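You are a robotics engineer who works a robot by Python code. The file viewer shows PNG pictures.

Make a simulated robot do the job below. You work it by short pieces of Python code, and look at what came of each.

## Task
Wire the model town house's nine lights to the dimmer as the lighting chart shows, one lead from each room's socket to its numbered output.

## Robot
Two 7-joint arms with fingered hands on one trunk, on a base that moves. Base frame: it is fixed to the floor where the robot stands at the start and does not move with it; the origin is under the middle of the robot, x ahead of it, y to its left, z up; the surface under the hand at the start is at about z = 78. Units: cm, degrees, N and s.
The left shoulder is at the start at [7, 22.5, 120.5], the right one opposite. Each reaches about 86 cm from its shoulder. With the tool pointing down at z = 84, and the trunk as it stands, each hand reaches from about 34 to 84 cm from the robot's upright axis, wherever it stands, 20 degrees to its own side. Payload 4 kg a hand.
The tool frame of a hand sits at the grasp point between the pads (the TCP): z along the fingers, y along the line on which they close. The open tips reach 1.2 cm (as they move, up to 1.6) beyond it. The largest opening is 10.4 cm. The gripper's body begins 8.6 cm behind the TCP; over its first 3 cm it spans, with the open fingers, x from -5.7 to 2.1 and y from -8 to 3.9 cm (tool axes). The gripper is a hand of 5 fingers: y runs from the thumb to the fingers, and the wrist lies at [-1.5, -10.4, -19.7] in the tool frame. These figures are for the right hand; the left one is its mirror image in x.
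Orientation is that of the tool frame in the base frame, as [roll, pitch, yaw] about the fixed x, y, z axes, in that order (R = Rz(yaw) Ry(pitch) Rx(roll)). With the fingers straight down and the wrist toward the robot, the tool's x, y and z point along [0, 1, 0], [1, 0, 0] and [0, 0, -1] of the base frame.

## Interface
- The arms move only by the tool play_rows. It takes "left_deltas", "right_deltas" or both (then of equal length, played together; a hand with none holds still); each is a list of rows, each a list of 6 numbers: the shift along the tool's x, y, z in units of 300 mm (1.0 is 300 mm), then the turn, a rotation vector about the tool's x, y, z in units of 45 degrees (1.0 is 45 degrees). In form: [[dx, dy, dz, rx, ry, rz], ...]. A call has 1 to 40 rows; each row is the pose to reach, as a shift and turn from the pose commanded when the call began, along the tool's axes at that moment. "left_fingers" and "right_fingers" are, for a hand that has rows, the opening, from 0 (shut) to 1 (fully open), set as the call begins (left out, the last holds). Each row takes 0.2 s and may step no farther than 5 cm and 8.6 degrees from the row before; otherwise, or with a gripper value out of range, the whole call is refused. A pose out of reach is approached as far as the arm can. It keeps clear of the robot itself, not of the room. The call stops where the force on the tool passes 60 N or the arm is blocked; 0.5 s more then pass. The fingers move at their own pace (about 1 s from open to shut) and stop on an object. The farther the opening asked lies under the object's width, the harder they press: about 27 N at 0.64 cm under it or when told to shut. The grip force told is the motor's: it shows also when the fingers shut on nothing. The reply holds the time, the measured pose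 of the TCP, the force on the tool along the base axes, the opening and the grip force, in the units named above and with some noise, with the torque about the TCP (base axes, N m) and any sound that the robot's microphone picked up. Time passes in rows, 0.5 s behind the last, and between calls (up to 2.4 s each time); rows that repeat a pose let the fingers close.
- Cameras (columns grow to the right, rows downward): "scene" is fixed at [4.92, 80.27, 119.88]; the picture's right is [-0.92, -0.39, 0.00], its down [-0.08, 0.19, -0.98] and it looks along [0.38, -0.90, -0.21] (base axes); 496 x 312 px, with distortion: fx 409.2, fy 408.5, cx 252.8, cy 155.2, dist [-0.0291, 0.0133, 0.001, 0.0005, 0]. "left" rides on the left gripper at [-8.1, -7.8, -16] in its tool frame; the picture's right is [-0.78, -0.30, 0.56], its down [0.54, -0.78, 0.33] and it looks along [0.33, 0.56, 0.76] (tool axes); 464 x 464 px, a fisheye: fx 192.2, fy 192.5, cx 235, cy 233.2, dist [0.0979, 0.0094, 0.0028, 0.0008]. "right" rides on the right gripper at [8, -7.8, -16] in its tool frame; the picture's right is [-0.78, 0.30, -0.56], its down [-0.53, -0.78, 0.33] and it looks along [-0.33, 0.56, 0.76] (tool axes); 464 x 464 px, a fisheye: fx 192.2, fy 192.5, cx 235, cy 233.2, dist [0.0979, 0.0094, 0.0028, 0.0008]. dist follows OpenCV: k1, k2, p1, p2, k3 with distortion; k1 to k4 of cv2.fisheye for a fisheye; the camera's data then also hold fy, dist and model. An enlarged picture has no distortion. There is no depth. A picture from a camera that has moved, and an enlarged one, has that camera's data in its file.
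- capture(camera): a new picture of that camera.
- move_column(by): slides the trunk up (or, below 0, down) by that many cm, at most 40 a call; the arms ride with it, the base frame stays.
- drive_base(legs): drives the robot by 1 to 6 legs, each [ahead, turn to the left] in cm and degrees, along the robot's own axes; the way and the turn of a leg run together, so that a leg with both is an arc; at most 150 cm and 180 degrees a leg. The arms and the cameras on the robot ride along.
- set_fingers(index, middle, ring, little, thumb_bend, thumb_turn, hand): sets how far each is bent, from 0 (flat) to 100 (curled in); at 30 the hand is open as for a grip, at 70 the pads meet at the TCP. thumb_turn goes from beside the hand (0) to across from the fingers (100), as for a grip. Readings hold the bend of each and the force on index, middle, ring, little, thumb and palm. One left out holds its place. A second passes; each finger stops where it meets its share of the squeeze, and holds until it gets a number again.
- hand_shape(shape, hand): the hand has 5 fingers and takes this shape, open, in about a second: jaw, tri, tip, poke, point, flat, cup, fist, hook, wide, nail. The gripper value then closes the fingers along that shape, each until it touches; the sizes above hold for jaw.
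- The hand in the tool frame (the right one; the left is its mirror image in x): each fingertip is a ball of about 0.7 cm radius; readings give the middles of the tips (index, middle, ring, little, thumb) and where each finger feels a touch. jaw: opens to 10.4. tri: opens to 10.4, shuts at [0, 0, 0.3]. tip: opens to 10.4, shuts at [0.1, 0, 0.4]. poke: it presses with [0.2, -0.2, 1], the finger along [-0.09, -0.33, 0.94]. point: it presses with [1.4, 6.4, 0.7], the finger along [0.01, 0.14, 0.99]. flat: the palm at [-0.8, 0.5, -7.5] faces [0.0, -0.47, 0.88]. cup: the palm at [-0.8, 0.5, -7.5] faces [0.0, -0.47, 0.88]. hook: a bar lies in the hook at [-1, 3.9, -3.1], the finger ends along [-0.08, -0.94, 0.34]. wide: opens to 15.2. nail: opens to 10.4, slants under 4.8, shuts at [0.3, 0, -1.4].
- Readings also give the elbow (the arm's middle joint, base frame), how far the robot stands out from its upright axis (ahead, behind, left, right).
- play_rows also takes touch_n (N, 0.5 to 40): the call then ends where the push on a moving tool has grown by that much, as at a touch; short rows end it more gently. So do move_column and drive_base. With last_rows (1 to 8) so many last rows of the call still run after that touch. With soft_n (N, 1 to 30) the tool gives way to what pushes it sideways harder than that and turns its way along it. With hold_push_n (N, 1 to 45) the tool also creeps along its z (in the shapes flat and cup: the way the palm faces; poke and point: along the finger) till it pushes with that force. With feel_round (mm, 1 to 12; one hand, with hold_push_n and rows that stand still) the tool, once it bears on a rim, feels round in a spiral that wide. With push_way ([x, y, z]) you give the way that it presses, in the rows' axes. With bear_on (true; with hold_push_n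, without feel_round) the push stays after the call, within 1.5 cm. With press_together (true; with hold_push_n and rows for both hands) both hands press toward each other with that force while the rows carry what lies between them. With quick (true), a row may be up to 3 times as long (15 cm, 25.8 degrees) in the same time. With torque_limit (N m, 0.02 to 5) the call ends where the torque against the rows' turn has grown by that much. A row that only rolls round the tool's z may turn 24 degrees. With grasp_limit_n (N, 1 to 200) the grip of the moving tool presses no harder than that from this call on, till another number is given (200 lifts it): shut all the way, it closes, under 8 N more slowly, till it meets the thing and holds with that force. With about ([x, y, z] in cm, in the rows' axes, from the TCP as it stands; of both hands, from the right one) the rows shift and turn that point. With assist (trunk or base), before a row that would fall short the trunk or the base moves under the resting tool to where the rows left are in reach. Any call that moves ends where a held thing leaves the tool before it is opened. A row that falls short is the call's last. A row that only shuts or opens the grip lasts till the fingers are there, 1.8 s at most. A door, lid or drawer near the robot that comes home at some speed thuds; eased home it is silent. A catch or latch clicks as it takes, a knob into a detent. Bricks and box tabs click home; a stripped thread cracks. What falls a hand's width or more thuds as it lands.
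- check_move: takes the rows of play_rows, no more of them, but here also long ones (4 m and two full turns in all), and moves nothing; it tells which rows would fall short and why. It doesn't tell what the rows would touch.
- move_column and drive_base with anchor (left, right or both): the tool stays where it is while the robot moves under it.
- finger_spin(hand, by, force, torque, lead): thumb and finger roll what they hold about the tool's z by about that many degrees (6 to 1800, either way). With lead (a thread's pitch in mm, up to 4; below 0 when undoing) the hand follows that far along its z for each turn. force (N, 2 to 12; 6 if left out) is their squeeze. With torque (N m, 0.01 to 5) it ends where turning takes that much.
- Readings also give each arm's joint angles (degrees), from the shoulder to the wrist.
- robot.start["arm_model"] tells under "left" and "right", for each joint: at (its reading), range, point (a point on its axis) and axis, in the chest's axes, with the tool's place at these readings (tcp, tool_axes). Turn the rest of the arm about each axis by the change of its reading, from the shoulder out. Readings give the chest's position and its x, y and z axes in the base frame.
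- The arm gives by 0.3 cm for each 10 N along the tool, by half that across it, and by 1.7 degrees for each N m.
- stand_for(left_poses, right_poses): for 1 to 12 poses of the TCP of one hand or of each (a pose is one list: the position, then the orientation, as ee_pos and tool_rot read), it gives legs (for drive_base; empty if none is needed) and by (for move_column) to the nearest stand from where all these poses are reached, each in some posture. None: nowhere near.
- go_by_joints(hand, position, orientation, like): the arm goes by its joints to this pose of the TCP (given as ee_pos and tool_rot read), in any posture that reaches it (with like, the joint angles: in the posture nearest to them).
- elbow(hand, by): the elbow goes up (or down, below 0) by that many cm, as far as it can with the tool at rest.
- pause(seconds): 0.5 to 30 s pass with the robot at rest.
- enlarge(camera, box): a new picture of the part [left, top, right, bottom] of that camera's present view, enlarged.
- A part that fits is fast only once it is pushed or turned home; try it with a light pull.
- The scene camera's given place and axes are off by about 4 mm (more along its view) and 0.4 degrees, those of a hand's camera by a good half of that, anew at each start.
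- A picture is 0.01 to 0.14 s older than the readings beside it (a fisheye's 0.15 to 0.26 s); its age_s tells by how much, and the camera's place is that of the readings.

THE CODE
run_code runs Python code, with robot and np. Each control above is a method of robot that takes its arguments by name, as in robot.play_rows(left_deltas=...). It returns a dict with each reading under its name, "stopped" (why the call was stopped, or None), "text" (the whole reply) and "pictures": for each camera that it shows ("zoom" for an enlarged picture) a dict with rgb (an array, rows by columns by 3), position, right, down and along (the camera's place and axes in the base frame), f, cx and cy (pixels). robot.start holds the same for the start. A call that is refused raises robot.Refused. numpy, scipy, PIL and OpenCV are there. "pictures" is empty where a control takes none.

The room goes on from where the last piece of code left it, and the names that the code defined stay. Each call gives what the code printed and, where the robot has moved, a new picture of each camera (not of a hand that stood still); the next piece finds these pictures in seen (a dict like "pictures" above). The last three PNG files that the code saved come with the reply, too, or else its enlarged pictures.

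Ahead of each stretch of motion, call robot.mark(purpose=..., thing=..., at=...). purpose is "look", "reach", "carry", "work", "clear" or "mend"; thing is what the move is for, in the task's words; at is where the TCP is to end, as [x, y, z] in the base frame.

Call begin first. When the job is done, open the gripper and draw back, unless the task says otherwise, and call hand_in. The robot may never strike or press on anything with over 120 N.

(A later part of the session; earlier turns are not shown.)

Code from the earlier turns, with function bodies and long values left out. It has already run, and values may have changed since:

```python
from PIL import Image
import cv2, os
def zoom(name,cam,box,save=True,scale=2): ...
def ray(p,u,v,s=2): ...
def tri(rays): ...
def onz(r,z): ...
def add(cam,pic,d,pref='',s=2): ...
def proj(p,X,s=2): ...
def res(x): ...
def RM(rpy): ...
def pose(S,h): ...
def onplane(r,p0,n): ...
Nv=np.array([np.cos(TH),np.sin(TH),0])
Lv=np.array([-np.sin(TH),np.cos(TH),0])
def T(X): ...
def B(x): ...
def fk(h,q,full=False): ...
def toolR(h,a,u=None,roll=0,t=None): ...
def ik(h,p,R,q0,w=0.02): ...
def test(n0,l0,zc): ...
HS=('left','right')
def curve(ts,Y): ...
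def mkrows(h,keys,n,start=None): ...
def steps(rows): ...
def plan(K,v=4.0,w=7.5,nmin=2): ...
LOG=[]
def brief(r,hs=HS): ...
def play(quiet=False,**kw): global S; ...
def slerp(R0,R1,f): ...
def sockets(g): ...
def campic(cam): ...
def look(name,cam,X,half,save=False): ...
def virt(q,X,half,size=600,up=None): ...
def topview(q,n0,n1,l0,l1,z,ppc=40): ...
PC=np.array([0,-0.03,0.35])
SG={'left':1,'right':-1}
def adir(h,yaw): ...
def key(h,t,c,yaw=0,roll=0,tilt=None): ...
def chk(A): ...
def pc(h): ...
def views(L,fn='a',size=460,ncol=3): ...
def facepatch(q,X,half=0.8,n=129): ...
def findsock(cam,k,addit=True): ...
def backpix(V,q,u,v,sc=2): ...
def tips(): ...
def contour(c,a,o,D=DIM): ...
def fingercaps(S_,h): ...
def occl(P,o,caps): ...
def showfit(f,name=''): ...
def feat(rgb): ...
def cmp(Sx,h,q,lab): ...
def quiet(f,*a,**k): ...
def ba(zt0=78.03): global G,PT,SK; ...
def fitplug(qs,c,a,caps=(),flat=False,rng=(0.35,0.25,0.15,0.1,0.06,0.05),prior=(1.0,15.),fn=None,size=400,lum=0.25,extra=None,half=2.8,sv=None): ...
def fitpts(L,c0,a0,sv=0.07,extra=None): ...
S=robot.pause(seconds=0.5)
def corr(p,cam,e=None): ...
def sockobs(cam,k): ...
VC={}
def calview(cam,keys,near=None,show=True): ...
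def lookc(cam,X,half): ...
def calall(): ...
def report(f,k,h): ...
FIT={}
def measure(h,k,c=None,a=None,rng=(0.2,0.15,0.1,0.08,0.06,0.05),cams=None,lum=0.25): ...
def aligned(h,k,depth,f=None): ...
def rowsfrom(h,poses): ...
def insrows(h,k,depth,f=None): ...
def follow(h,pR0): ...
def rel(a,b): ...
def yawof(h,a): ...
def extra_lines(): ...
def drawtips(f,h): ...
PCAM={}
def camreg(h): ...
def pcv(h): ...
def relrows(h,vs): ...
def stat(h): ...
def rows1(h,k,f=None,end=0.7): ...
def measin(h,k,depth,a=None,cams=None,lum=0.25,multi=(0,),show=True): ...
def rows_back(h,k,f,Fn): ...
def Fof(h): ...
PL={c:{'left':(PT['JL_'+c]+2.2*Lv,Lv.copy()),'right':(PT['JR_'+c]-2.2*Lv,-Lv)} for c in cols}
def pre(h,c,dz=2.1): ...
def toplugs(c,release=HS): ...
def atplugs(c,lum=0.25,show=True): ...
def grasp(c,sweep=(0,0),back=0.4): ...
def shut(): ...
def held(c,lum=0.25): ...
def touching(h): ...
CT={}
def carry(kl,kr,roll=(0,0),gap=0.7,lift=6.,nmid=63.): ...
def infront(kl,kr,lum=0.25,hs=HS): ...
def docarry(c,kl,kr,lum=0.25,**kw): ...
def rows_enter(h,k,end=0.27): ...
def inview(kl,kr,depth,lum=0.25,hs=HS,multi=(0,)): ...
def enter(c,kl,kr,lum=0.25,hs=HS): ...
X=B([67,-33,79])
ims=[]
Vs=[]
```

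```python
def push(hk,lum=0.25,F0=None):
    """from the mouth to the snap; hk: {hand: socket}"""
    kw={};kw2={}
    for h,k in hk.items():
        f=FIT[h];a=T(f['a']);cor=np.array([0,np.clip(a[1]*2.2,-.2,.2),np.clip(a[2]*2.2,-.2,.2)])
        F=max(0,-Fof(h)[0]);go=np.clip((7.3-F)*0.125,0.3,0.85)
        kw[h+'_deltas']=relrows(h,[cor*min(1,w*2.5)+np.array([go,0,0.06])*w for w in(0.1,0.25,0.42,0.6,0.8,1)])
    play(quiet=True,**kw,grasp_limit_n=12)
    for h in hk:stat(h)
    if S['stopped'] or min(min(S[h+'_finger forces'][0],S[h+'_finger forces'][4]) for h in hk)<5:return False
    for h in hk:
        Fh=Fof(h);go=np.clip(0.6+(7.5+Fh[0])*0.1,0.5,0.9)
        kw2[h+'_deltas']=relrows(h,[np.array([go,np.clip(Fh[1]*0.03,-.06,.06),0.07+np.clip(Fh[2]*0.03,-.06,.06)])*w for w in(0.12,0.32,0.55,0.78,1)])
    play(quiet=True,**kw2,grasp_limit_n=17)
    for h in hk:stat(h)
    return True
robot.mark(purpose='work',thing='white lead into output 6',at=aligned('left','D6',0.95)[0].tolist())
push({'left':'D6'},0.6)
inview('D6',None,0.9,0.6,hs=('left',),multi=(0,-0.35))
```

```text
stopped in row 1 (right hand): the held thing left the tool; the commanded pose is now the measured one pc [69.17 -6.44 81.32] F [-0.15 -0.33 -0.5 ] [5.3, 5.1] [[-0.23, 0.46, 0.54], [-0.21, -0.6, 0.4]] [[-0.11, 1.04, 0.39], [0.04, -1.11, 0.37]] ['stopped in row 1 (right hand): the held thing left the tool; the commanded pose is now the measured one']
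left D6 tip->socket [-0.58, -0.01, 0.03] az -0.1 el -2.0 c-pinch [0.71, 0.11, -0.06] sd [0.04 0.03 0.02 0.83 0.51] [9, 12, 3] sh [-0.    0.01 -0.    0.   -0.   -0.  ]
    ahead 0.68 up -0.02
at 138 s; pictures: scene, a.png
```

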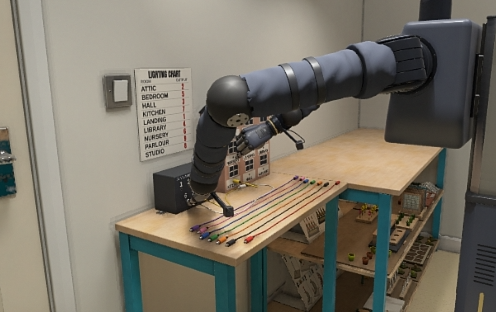

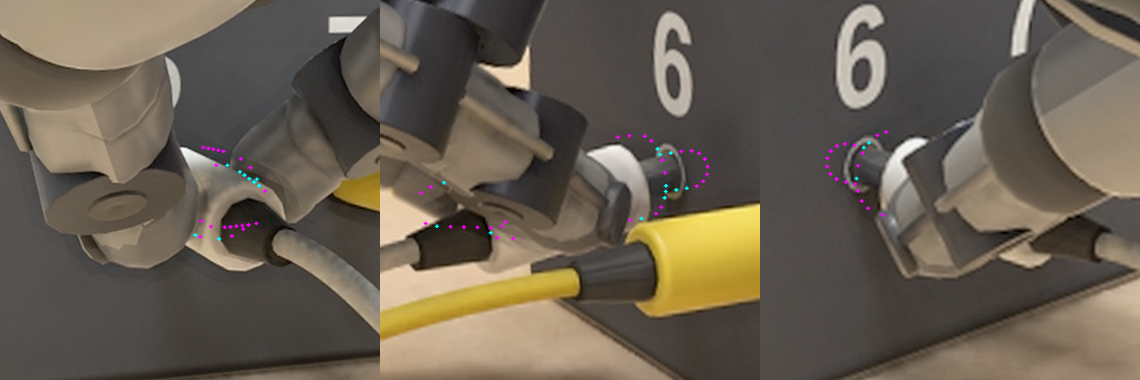

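```python
f=measin('left','D6',0.2,B([1,0.06,0.1]),lum=0.6,multi=(0,0.1));R=pose(S,'left')[1];d=f['c']-pcv('left');print(d@f['a'],d@np.cross(R[:,1],f['a']),T(pcv('left')-SK['D6']))
Image.fromarray(np.hstack(drawtips(f,'left'))).save('a.png')
```

```text
left D6 tip->socket [-0.21, 0.03, -0.01] az 3.0 el 5.2 c-pinch [0.35, -0.04, -0.28] sd [0.03 0.02 0.02 0.43 0.28] [34, 37, 10] sh [ 0.03  0.01  0.   -0.01 -0.01 -0.01]
0.28192371849428766 -0.3277122810723334 [-2.24 -0.14  0.12]
at 138 s; pictures: a.png
```

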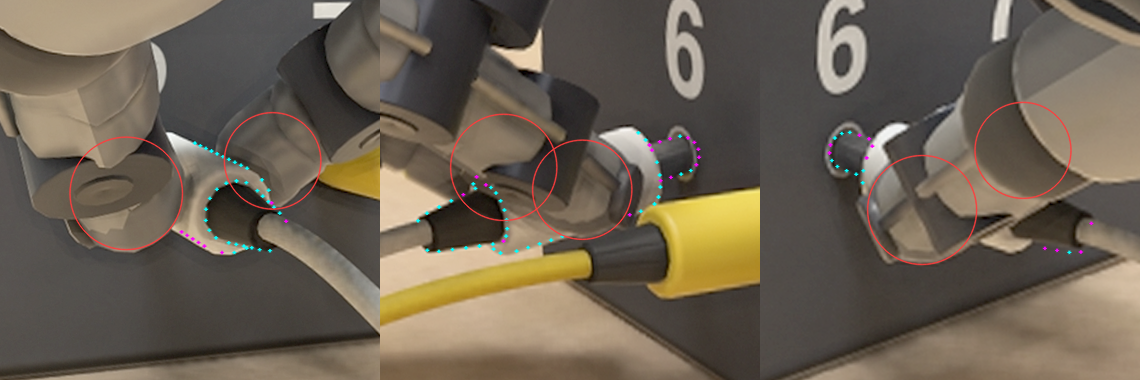

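```python
def push(hk,idle=None):
    """from the mouth to the snap; hk: {hand: socket}"""
    kw={};kw2={}
    for h,k in hk.items():
        f=FIT[h];a=T(f['a']);cor=np.array([0,np.clip(a[1]*2.2,-.2,.2),np.clip(a[2]*2.2,-.2,.2)])
        F=max(0,-Fof(h)[0]);go=np.clip((7.3-F)*0.11,0.3,0.8)
        kw[h+'_deltas']=relrows(h,[cor*min(1,w*2.5)+np.array([go,0,0.05])*w for w in(0.1,0.25,0.42,0.6,0.8,1)])
    if idle:kw[idle+'_deltas']=[[0]*6]*6;kw[idle+'_fingers']=0.1
    play(quiet=True,**kw,grasp_limit_n=12)
    for h in hk:stat(h)
    if S['stopped'] or min(min(S[h+'_finger forces'][0],S[h+'_finger forces'][4]) for h in hk)<5:return False
    for h in hk:
        Fh=Fof(h);go=np.clip(0.6+(7.5+Fh[0])*0.1,0.5,0.9)
        kw2[h+'_deltas']=relrows(h,[np.array([go,np.clip(Fh[1]*0.03,-.06,.06),0.07+np.clip(Fh[2]*0.03,-.06,.06)])*w for w in(0.12,0.32,0.55,0.78,1)])
    play(quiet=True,**kw2,grasp_limit_n=17)
    for h in hk:stat(h)
    return True
ok=push({'left':'D6'},idle='right')
inview('D6',None,0.9 if ok else 0.4,0.6,hs=('left',),multi=(0,-0.35) if ok else (0,-0.2))
```

```text
None pc [69.96 -6.3  81.93] F [-0.79 -0.13  2.9 ] [0.1, 0.1] [] [[-0.18, 0.32, 0.22], [0.06, -0.67, 0.12]] []
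left D6 tip->socket [-0.39, -0.05, 0.05] az 2.8 el 0.9 c-pinch [-0.27, -0.09, -0.79] sd [0.03 0.02 0.02 0.57 0.4 ] [15, 14, 9] sh [-0.01  0.02 -0.01  0.   -0.02  0.03]
    ahead -0.16 up -0.61
at 139 s; pictures: scene, right, left, a.png
```

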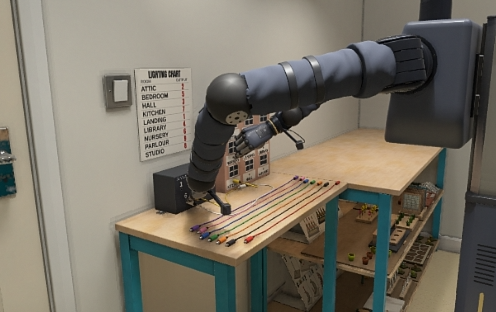

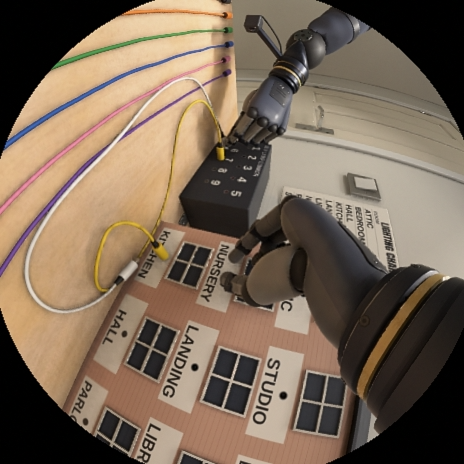

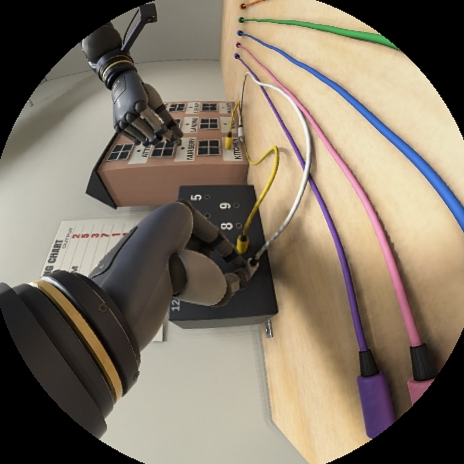

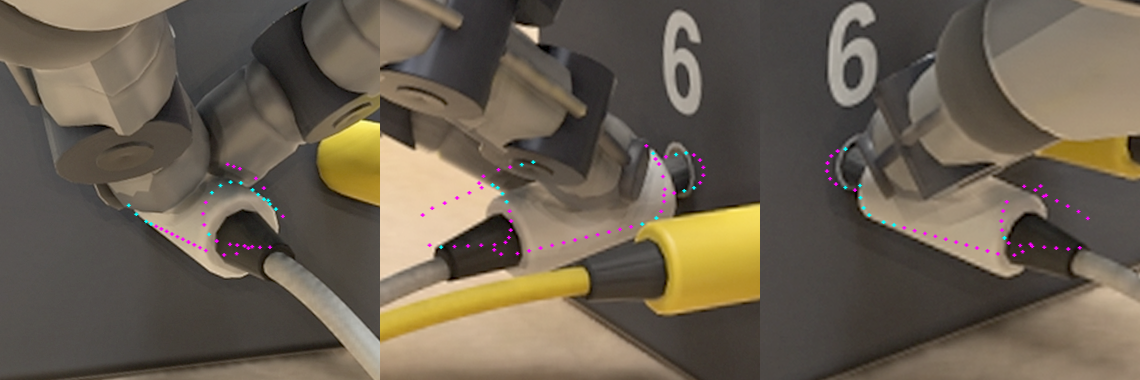

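```python
f=measin('left','D6',0.45,B([1,0.02,0.13]),lum=0.6,multi=(0,0.12));print(T(f['c']-1.2*f['a']))
robot.mark(purpose='mend',thing='white plug in output 6',at=(f['c']-1.85*f['a']).tolist())
pv=T(pcv('left'));rear=T(f['c']-1.2*f['a'])
up=np.array([rear[0]-0.9,rear[1],rear[2]+1.35])-pv
play(quiet=True,left_deltas=relrows('left',[[-0.1,0,0.25],[-0.5,0,0.45],up*0.6+[0,0,0.25],up]));print(S['stopped'])
if S['stopped']:
    quiet(calall);pv=T(pcv('left'));up=np.array([rear[0]-0.9,rear[1],rear[2]+1.35])-pv
    play(quiet=True,left_deltas=relrows('left',[[-0.1,0,0.25],[-0.5,0,0.45],up*0.6+[0,0,0.25],up]));print(S['stopped'])
quiet(calall);f=measin('left','D6',f['depth'],f['a'],lum=0.6)
d=T(f['c']-1.2*f['a']-pcv('left'))-[0.68,0,0]
play(quiet=True,left_deltas=relrows('left',[d*w for w in(0.05,0.3,0.7,1)]),left_fingers=0.125);stat('left')
quiet(calall);f=measin('left','D6',f['depth'],f['a'],lum=0.6);print('rear-pinch',T(f['c']-1.2*f['a']-pcv('left')))
Image.fromarray(np.hstack(drawtips(f,'left'))).save('a.png')
```

```text
left D6 tip->socket [-0.42, -0.01, -0.01] az 4.7 el 8.1 c-pinch [-0.21, -0.2, -1.0] sd [0.02 0.02 0.01 0.36 0.28] [41, 45, 43] sh [ 0.02  0.02  0.01 -0.01 -0.02  0.03]
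[68.56 -6.6  80.76]
stopped in row 3 (left hand): the held thing left the tool; the commanded pose is now the measured one
None
left D6 tip->socket [-0.41, -0.03, -0.03] az 3.6 el 6.9 c-pinch [2.12, 0.11, -1.21] sd [0.02 0.02 0.01 0.3  0.23] [46, 49, 52] sh [-0.01  0.02  0.   -0.01 -0.01 -0.01]
None pc [67.75 -6.41 80.89] F [0.13 0.43 1.4 ] [0.0, 0.1] [] [[-0.15, 1.27, 0.33], [-0.01, -1.4, 0.34]] []
left D6 tip->socket [-0.44, -0.01, -0.05] az 3.1 el 7.7 c-pinch [2.01, -0.04, 0.09] sd [0.03 0.02 0.02 0.64 0.45] [28, 31, 27] sh [ 0.01  0.01  0.   -0.01 -0.   -0.01]
rear-pinch [ 0.92 -0.06  0.01]
at 144 s; pictures: scene, left, a.png
```

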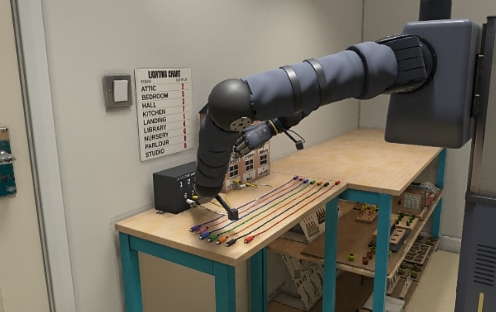

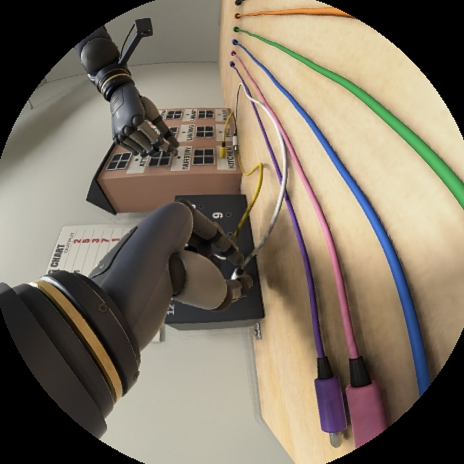

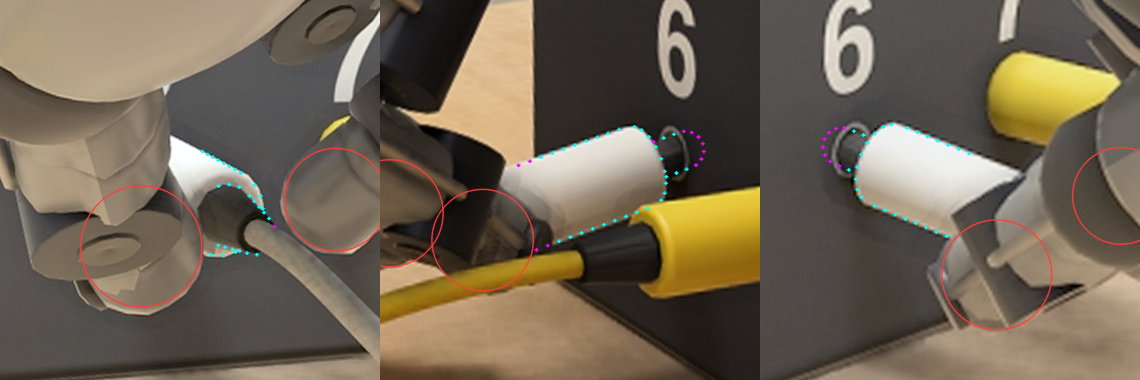

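```python
def corner(h,k,lum=0.25):
    f=FIT[h];d=T(f['c']-1.8*f['a']-pcv(h))
    play(quiet=True,**{h+'_deltas':relrows(h,[d]*4),h+'_fingers':0},grasp_limit_n=7.5);stat(h)
    quiet(calall);f=measin(h,k,f['depth'],f['a'],lum=lum);rp=T(f['c']-1.2*f['a']-pcv(h));print('   rear-pinch',rp)
    a=T(f['a']);cor=np.array([0,np.clip(a[1]*3.0,-.3,.3),np.clip(a[2]*3.0,-.45,.45)])*0.85
    go=(0.6-f['depth'])+1.12+max(0,rp[0]-0.55)
    vs=[cor*min(1,w*2)+np.array([go,0,0.13])*w for w in(0.08,0.2,0.35,0.5,0.67,0.84,1)]
    play(quiet=True,**{h+'_deltas':relrows(h,vs)});stat(h)
    quiet(calall);f=measin(h,k,0.9,lum=lum,multi=(0,-0.35));print('   rear-pinch',T(f['c']-1.2*f['a']-pcv(h)))
    Image.fromarray(np.hstack(f['ims'])).save('a.png')
corner('left','D6',0.6)
```

```text
None pc [68.19 -6.46 80.82] F [-0.93 -0.13 -0.1 ] [4.8, 3.8] [[-0.04, 0.35, 0.44], [-0.02, -0.41, 0.37]] [[-0.15, 0.76, 0.47], [0.04, -0.99, 0.22]] []
left D6 tip->socket [-0.43, -0.02, -0.04] az 3.3 el 7.1 c-pinch [1.56, 0.01, 0.18] sd [0.03 0.02 0.02 0.82 0.52] [9, 29, 25] sh [ 0.01  0.01 -0.   -0.01 -0.02 -0.01]
   rear-pinch [0.47 0.02 0.05]
None pc [68.93 -6.49 81.35] F [-13.18  -0.57   0.4 ] [14.5, 11.6] [[0.05, 0.32, 0.52], [-0.09, -0.5, 0.34]] [[-0.26, 0.69, 0.4], [-0.1, -0.97, 0.31]] ['heard: snap']
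left D6 tip->socket [-1.03, 0.03, -0.04] az -1.5 el 1.8 c-pinch [1.4, 0.17, -0.16] sd [0.03 0.02 0.02 0.88 0.65] [6, 24, 20] sh [-0.   -0.    0.    0.    0.01 -0.02]
   rear-pinch [ 0.35  0.24 -0.03]
at 148 s; pictures: scene, left, a.png
```

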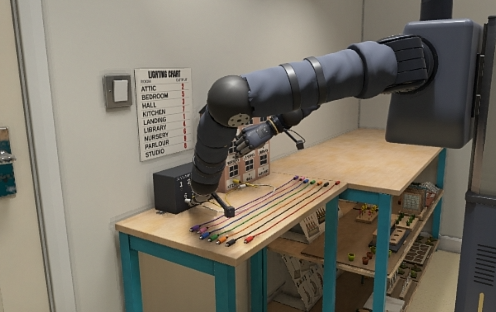

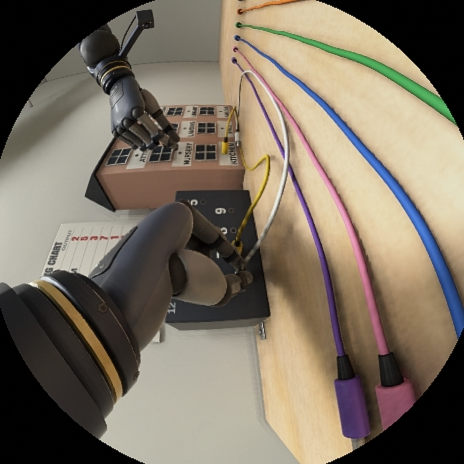

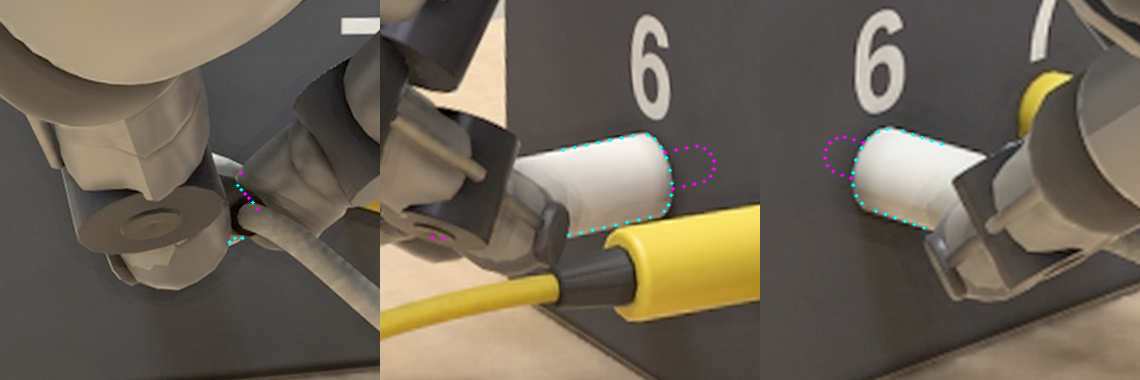

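```python
robot.mark(purpose='clear',thing='white plug in output 6',at=B([64,-5,85]).tolist())
play(quiet=True,left_deltas=relrows('left',[[-0.4,0,-0.04],[-0.85,0,-0.1],[-1.05,0,-0.12]]));stat('left')
c0=T(pc('left'))
K={'left':[key('left',0.2,c0+[-0.15,0,0.15],90,roll=12),key('left',0.5,c0+[-1.0,0.2,1.8],90,roll=10),key('left',1,[64.5,-5,85],88,roll=4)]}
play(quiet=True,**plan(K,v=1.6),left_fingers=0.125);stat('left')
quiet(calall)
fr=measure('right','NURSERY',B([70,-34.3,79.2]),Lv,lum=0.6,rng=(0.6,0.4,0.3,0.2,0.1,0.08,0.06));showfit(fr)
tv=topview(lookc('right',B([62,-36,78.5]),14),52,72,-48,-24,78.6,30)
Image.fromarray(tv).save('b.png');Image.fromarray(np.hstack(fr['ims'])).save('a.png')
```

```text
None pc [68.64 -6.35 81.15] F [1.32 0.02 0.6 ] [7.3, 7.2] [[-0.02, 0.31, 0.36], [0.13, -0.43, 0.31]] [[-0.17, 0.67, 0.38], [0.16, -1.03, 0.3]] []
None pc [64.44 -4.82 84.97] F [-0.71  0.59  1.5 ] [0.1, 0.0] [] [[-0.14, 1.38, 0.35], [0.02, -1.33, 0.28]] []
right NURSERY tip->socket [0.66, 1.52, 11.08] az 74.9 el 1.8 c-pinch [0.76, -3.57, -11.65] sd [0.03 0.03 0.02 0.54 0.4 ] [64, 40, 45] sh [ 0.    0.   -0.01  0.   -0.   -0.  ]
 c [ 70.24 -34.51  78.67] az 74.9 el 1.8 sd [0.03 0.03 0.02 0.54 0.4 ] [64, 40, 45] 0.24
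at 150 s; pictures: scene, left, b.png, a.png
```

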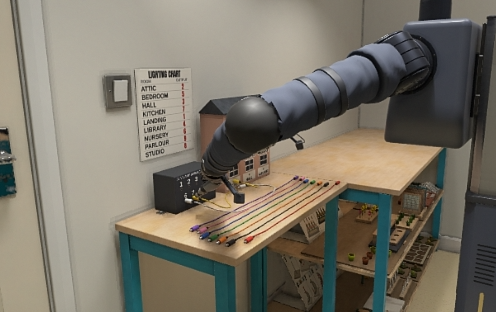

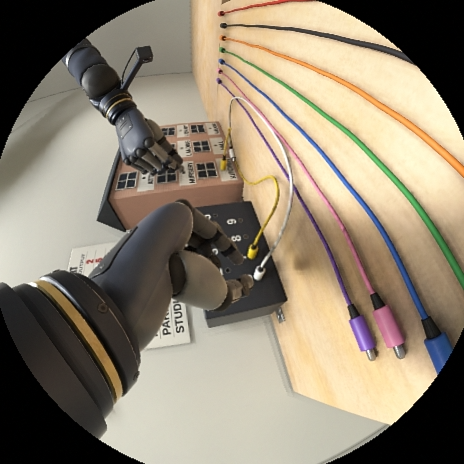

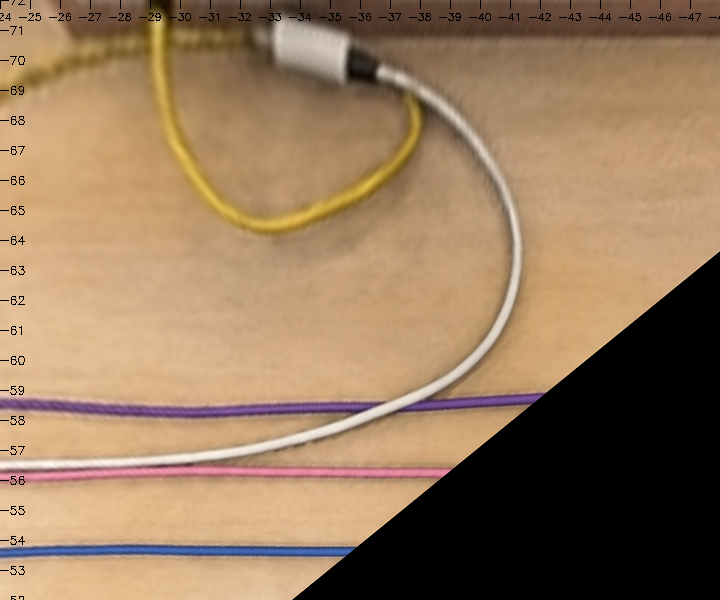

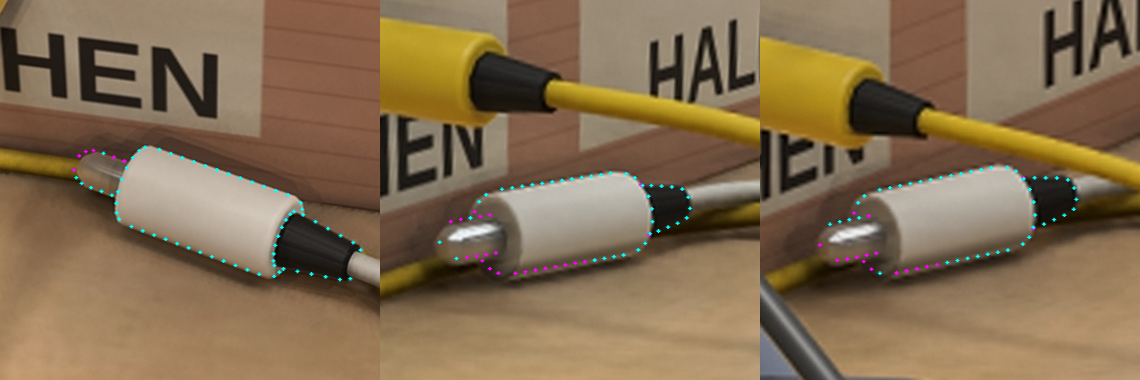

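```python
qr=lookc('right',B([62,-38,78.5]),8);Pr=corr(qr,'right');o=Pr['position']
q=lookc('left',B([64,-40,78.6]),8);V=virt(q,B([64,-40,78.6]),6,600);im=V['rgb'].copy()
q2=lookc('scene',B([64,-40,78.6]),8);V2=virt(q2,B([64,-40,78.6]),6,600);im2=V2['rgb'].copy()
for n_,l_ in[(68,-39.3),(66,-40.75),(64,-41.2),(61.5,-40.7)]:
    d=B([n_,l_,78.6])-o
    for z,col in[(78.2,(255,0,0)),(78.6,(0,160,0)),(79.0,(0,0,255)),(79.4,(255,0,255))]:
        X=o+d*(z-o[2])/d[2]
        for VV,ii in((V,im),(V2,im2)):
            u=proj(VV,X,1);cv2.circle(ii,(int(u[0]),int(u[1])),2,col,-1)
Image.fromarray(np.hstack([im[150:450],im2[150:450]])).save('a.png');print(T(o))
```

```text
[ 51.73 -38.5   94.12]
at 150 s; pictures: a.png
```

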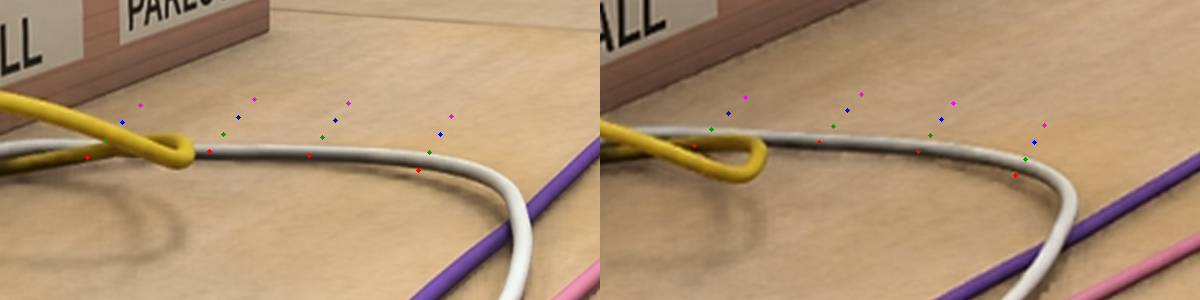

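```python
quiet(calall)
X=B([67,-37,78.6])
views([('scene',X,10),('right',X,10),('left',X,10)],fn='a',size=560)
q=lookc('right',X,14)
im=topview(q,54,73,-50,-25,78.4,ppc=40)
Image.fromarray(im).save('b.png')
q2=robot.capture(camera='scene')['pictures']['scene']
Image.fromarray(q2['rgb']).resize((1488,936),Image.LANCZOS).save('c.png')
print(PC)
```

```text
[ 0.   -0.03  0.35]
at 150 s; pictures: a.png, b.png, c.png
```

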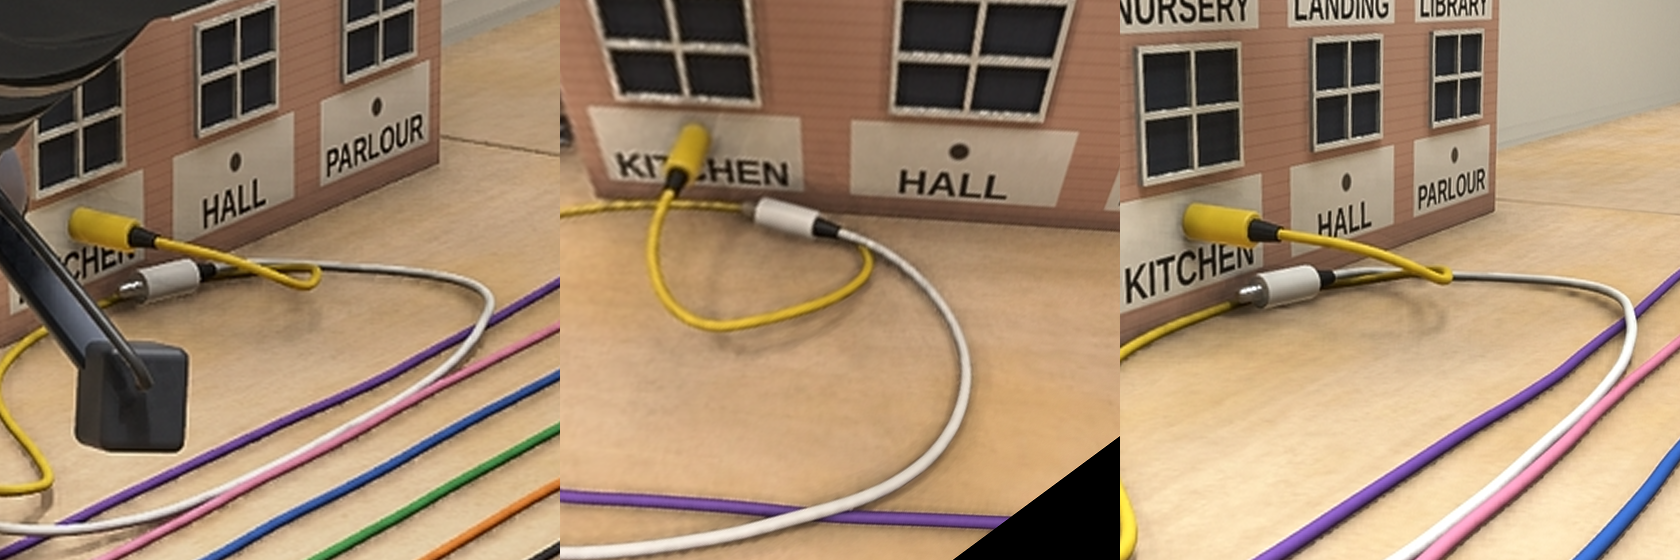

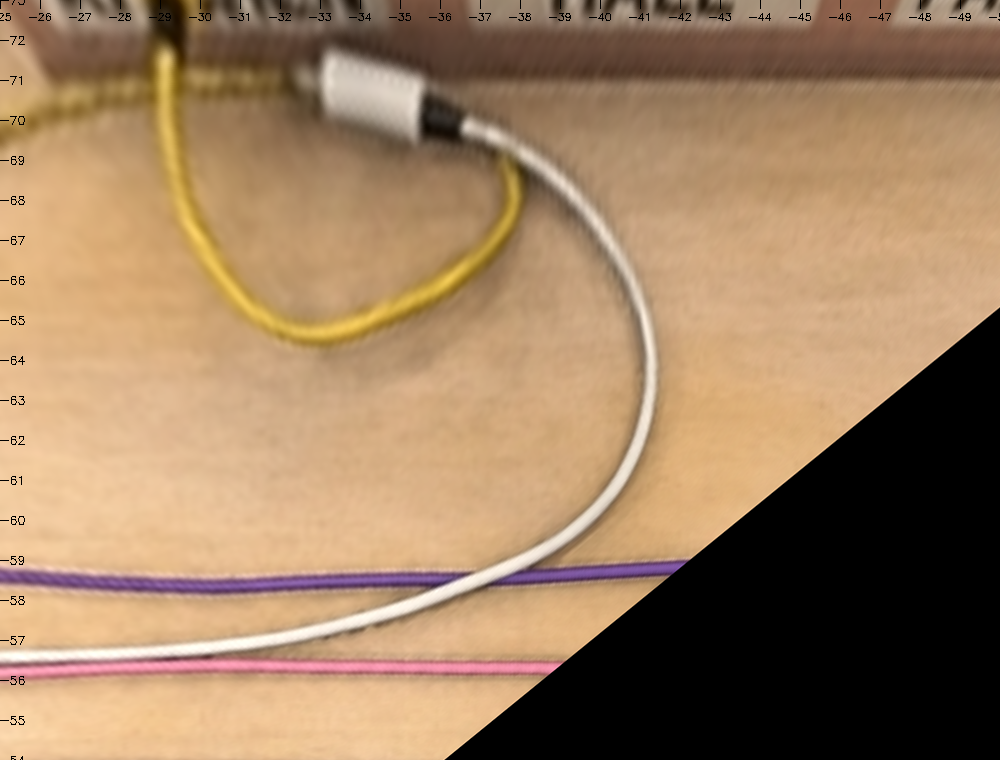

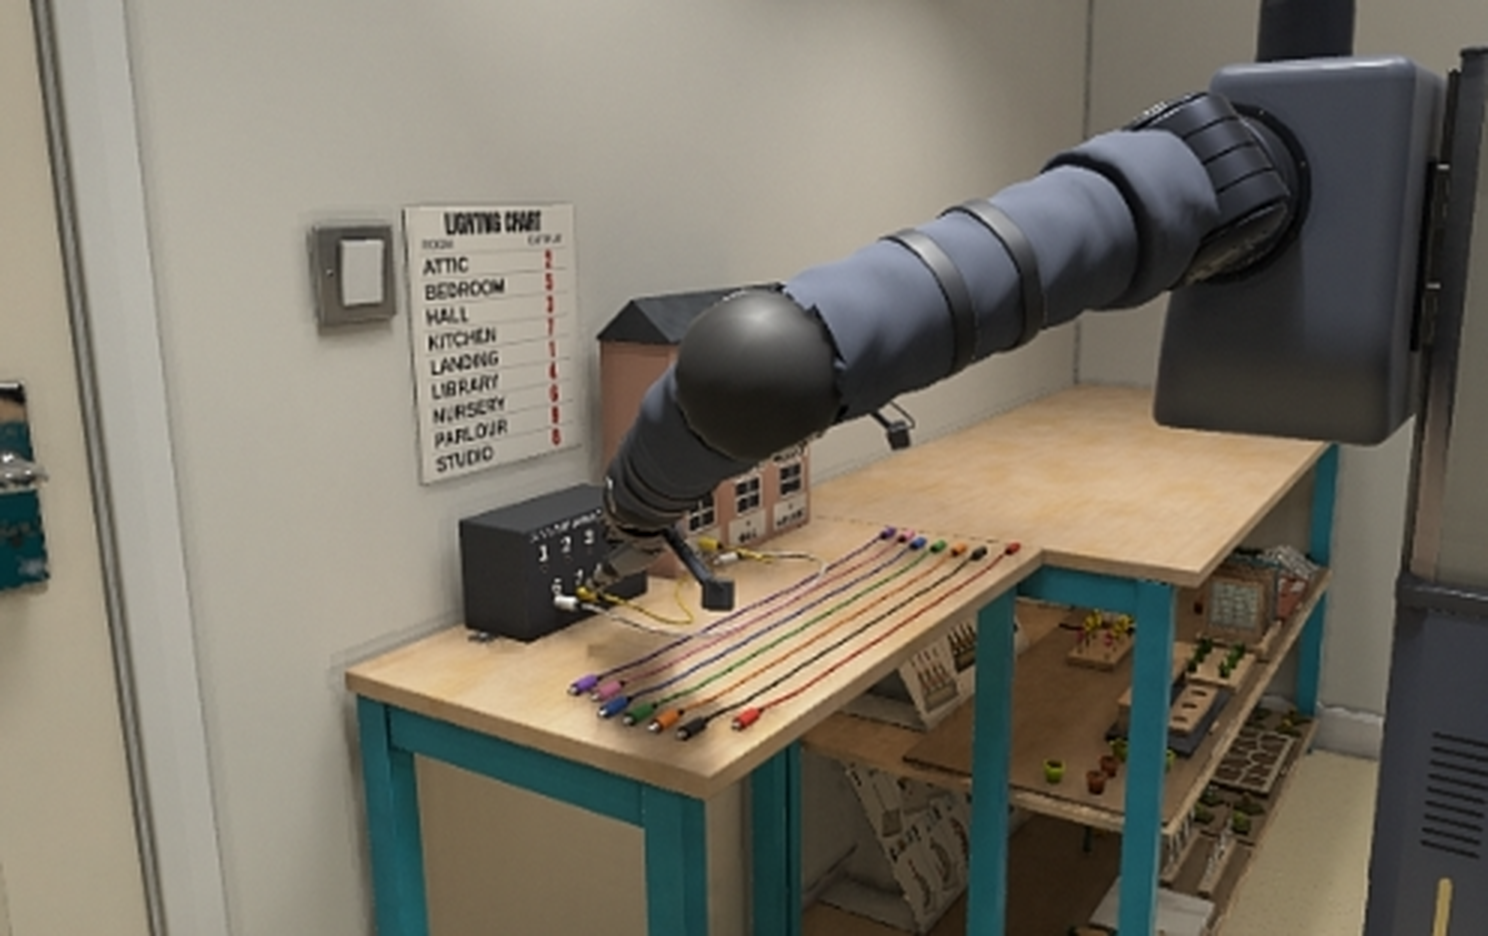

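```python
h='right'
for yw in (110,125,135,145,155,165):
    K={h:[key(h,0.5,[64,-41,84],90),key(h,1,[65.5,-42.5,78.85],yw)]}
    A=plan(K,v=4.5,w=8.3);print(yw,end=' ');chk(A)
    t,p,R=K[h][-1]
    print('   wrist',T(p+R@np.array([-1.5,-10.4,-19.7])),'cam',T(p+R@np.array([8,-7.8,-16])),'thumb base',T(p+R@np.array([0,-6.8,-7])),T(p+R@np.array([-5.7,-8,-8.6])))
print({c:{h:T(PL[c][h][0]).round(2).tolist() for h in HS} for c in PL})
print(PCAM)
```

```text
110 8 rows; every row is in reach
   wrist [ 55.52 -57.17  92.89] cam [ 51.56 -55.84  83.23] thumb base [ 62.52 -50.79  83.57] [ 65.23 -51.08  88.97]
125 13 rows; every row is in reach
   wrist [ 59.66 -59.25  92.89] cam [ 55.48 -59.    83.23] thumb base [ 64.77 -51.28  83.57] [ 67.46 -50.86  88.97]
135 16 rows; every row is in reach
   wrist [ 62.65 -60.01  92.89] cam [ 58.5  -60.49  83.23] thumb base [ 66.31 -51.27  83.57] [ 68.88 -50.39  88.97]
145 20 rows; every row is in reach
   wrist [ 65.74 -60.24  92.89] cam [ 61.73 -61.43  83.23] thumb base [ 67.82 -51.    83.57] [ 70.2  -49.69  88.97]
155 24 rows; right hand would fall short: row 23, 24 (row 23: joint 4 at its end (1 is at the shoulder); short by 0.5 cm and 4.0 degrees; the last pose is in reach with the trunk moved by -5.0 cm; with assist the robot looks for a place from which the rows are in reach)
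right fingertips at the last pose, as now bent (base frame): [[56.5, -52.1, 78.8], [56.0, -55.7, 82.8], [56.5, -55.5, 84.5], [56.7, -55.3, 85.9], [58.6, -53.5, 78.9]]
   wrist [ 68.81 -59.93  92.89] cam [ 65.08 -61.8   83.23] thumb base [ 69.26 -50.46  83.57] [ 71.37 -48.76  88.97]
165 27 rows; right hand would fall short: row 24, 25, 26, 27 (row 24: the arm is stretched; short by 0.4 cm and 4.0 degrees; the last pose is in reach with the trunk moved by -15.0 cm; with assist the robot looks for a place from which the rows are in reach)
right fingertips at the last pose, as now bent (base frame): [[56.4, -52.3, 78.8], [56.5, -55.9, 82.8], [56.9, -55.6, 84.5], [57.1, -55.4, 85.9], [58.7, -53.3, 78.9]]
   wrist [ 71.79 -59.09  92.89] cam [ 68.43 -61.58  83.23] thumb base [ 70.58 -49.69  83.57] [ 72.37 -47.65  88.97]
{'yellow': {'left': [67.04, 4.02, 78.61], 'right': [67.91, -54.46, 78.61]}, 'white': {'left': [61.95, 7.4, 78.62], 'right': [62.48, -51.19, 78.61]}, 'purple': {'left': [59.13, 4.15, 78.61], 'right': [59.13, -54.45, 78.61]}, 'pink': {'left': [56.44, 4.16, 78.61], 'right': [56.46, -54.43, 78.61]}, 'blue': {'left': [53.75, 6.56, 78.61], 'right': [53.76, -52.01, 78.61]}, 'green': {'left': [51.06, 6.58, 78.61], 'right': [51.06, -52.0, 78.61]}, 'orange': {'left': [48.37, 6.59, 78.61], 'right': [48.35, -52.03, 78.61]}, 'black': {'left': [45.69, 6.51, 78.61], 'right': [45.65, -51.96, 78.61]}, 'red': {'left': [42.96, 2.78, 78.61], 'right': [42.98, -55.72, 78.61]}}
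{'left': array([ 0.64,  3.71, 19.49]), 'right': array([-0.35,  3.55, 19.28])}
at 150 s; pictures: scene
```

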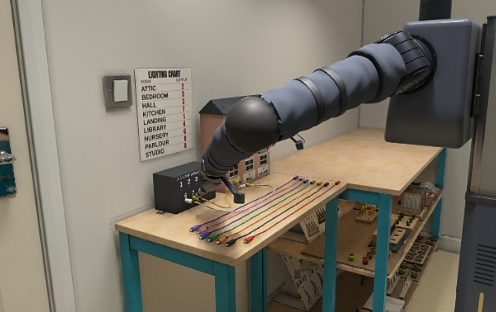

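```python
h='right'
off=T(pc(h)-pcv(h));print(off)
K={h:[key(h,0.3,[66.2,-33.5,88.5],92),key(h,0.72,[63.9,-40.3,83],98),key(h,1,[63.8,-41.4,79.5],100)]}
A=plan(K,v=3.0,w=7)
if chk(A):
    robot.mark(purpose='mend',thing='white lead: draw the fallen plug away from the house',at=K[h][-1][1].tolist())
    play(quiet=True,**A,right_fingers=0.16);stat(h)
    quiet(calall);print(T(pcv(h)))
    X=B([64.5,-40,78.6]);views([('scene',X,6),('right',X,6),('left',X,6)],fn='a',size=520)
```

```text
[ 0.06 -0.01 -0.02]
9 rows; every row is in reach
None pc [ 63.5  -41.44  79.39] F [ 0.36 -0.35  0.5 ] [0.1, 0.0] [] [[0.08, 1.44, 0.39], [-0.01, -1.59, 0.25]] []
[ 63.61 -41.39  79.44]
at 153 s; pictures: scene, right, a.png
```

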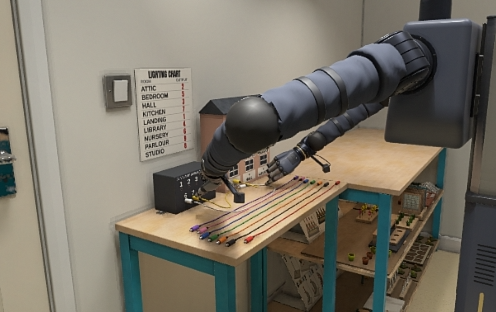

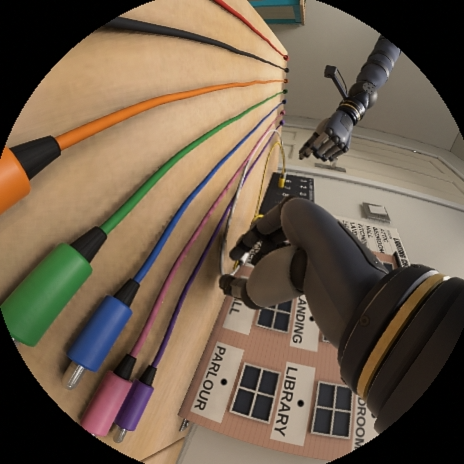

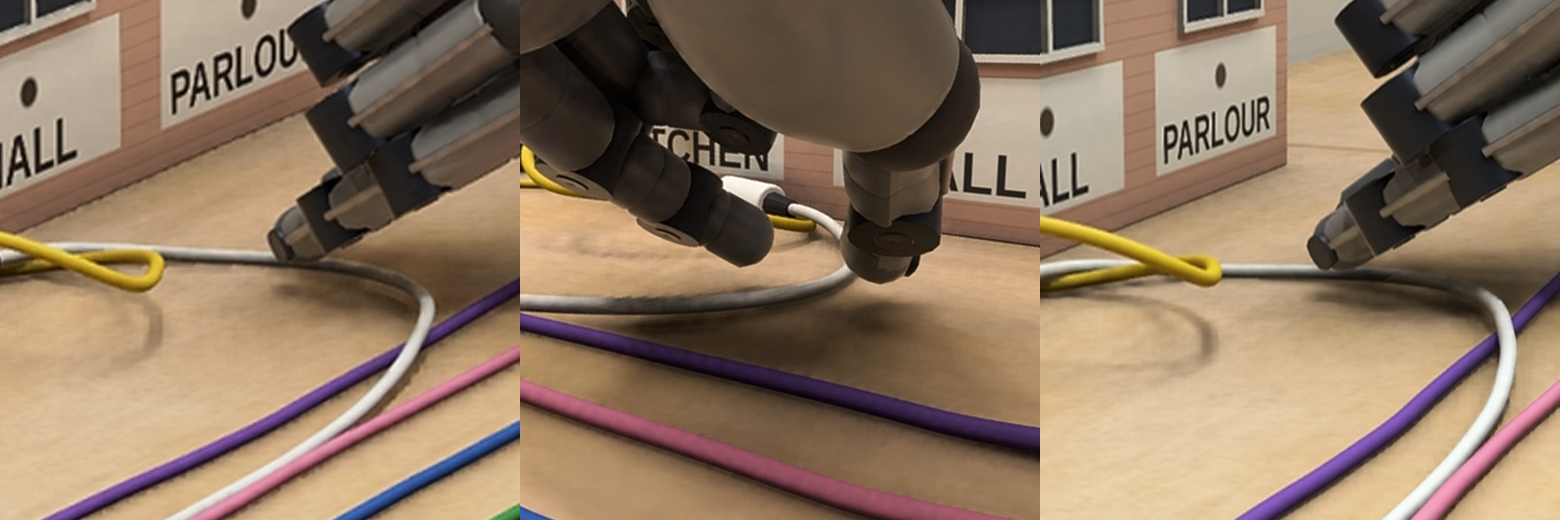

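```python
h='right'
off=T(pc(h)-pcv(h));print(off)
pts=[[63.6,-41.4,79.05],[63.6,-41.5,78.83],[63.5,-41.9,78.8],[63.1,-42.8,78.8],[62.5,-43.8,78.8],[61.9,-44.8,78.8],[61.3,-45.8,78.8],[60.9,-46.6,78.8],[60.8,-47.0,78.8]]
P=[key(h,0,np.array(p)+off,100,roll=-2)[1:] for p in pts]
robot.mark(purpose='mend',thing='white lead: draw the fallen plug away from the house',at=P[-1][0].tolist())
play(quiet=True,right_deltas=rowsfrom(h,P));stat(h)
quiet(calall);print(T(pcv(h)))
X=B([65,-41,78.6]);views([('scene',X,7),('right',X,7),('left',X,7)],fn='a',size=520)
```

```text
[-0.11 -0.06 -0.04]
None pc [ 60.71 -46.91  78.77] F [0.26 0.25 2.4 ] [2.5, 0.0] [[0.35, 1.9, 1.26]] [[0.01, 1.71, 0.41], [-0.01, -1.59, 0.25]] []
[ 60.73 -46.88  78.87]
at 155 s; pictures: scene, right, a.png
```

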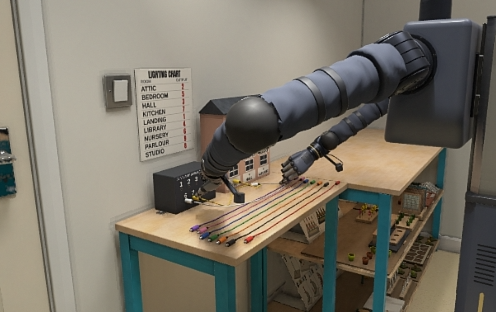

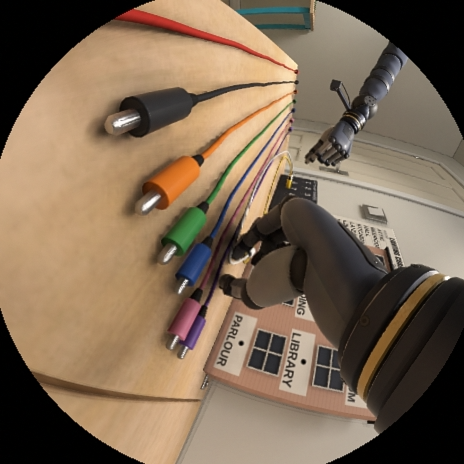

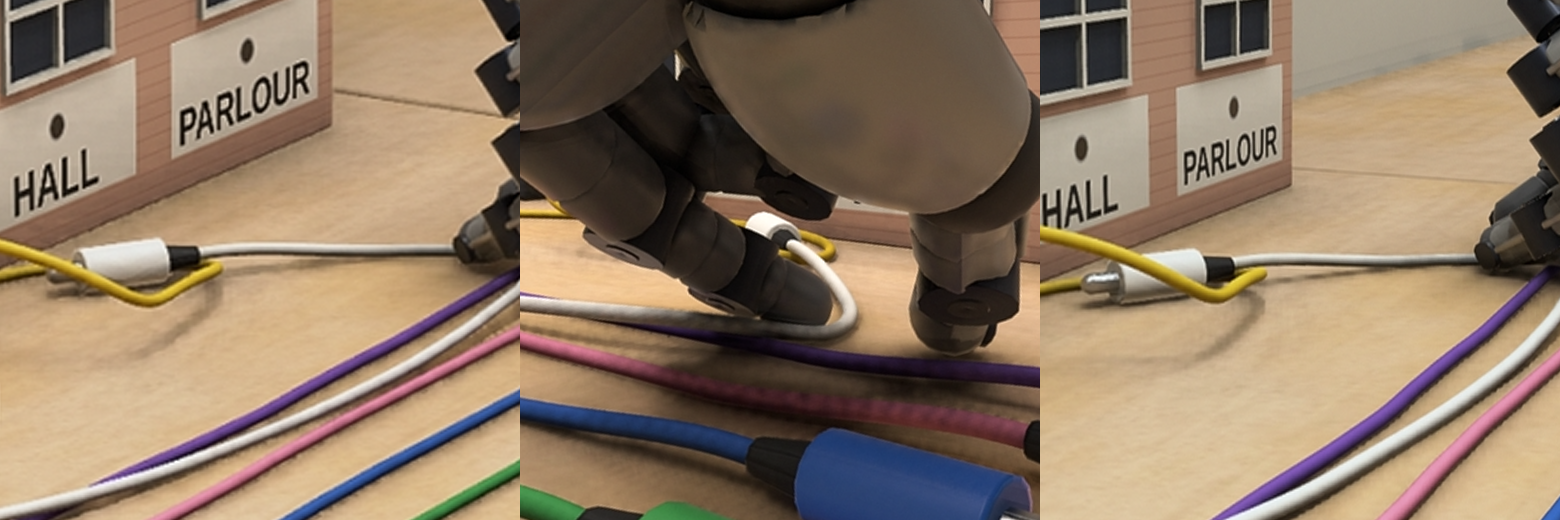

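```python
X=B([67.5,-37.5,78.7])
views([('scene',X,4),('right',X,4),('left',X,4)],fn='a',size=520)
q=lookc('left',B([66,-30,78.5]),24)
Image.fromarray(topview(q,52,73,-50,-5,78.35,ppc=30)).save('b.png')
q=lookc('scene',B([64,-25,78.5]),26)
Image.fromarray(topview(q,52,73,-50,-5,78.35,ppc=30)).save('c.png')
```

```text
at 155 s; pictures: a.png, b.png, c.png
```

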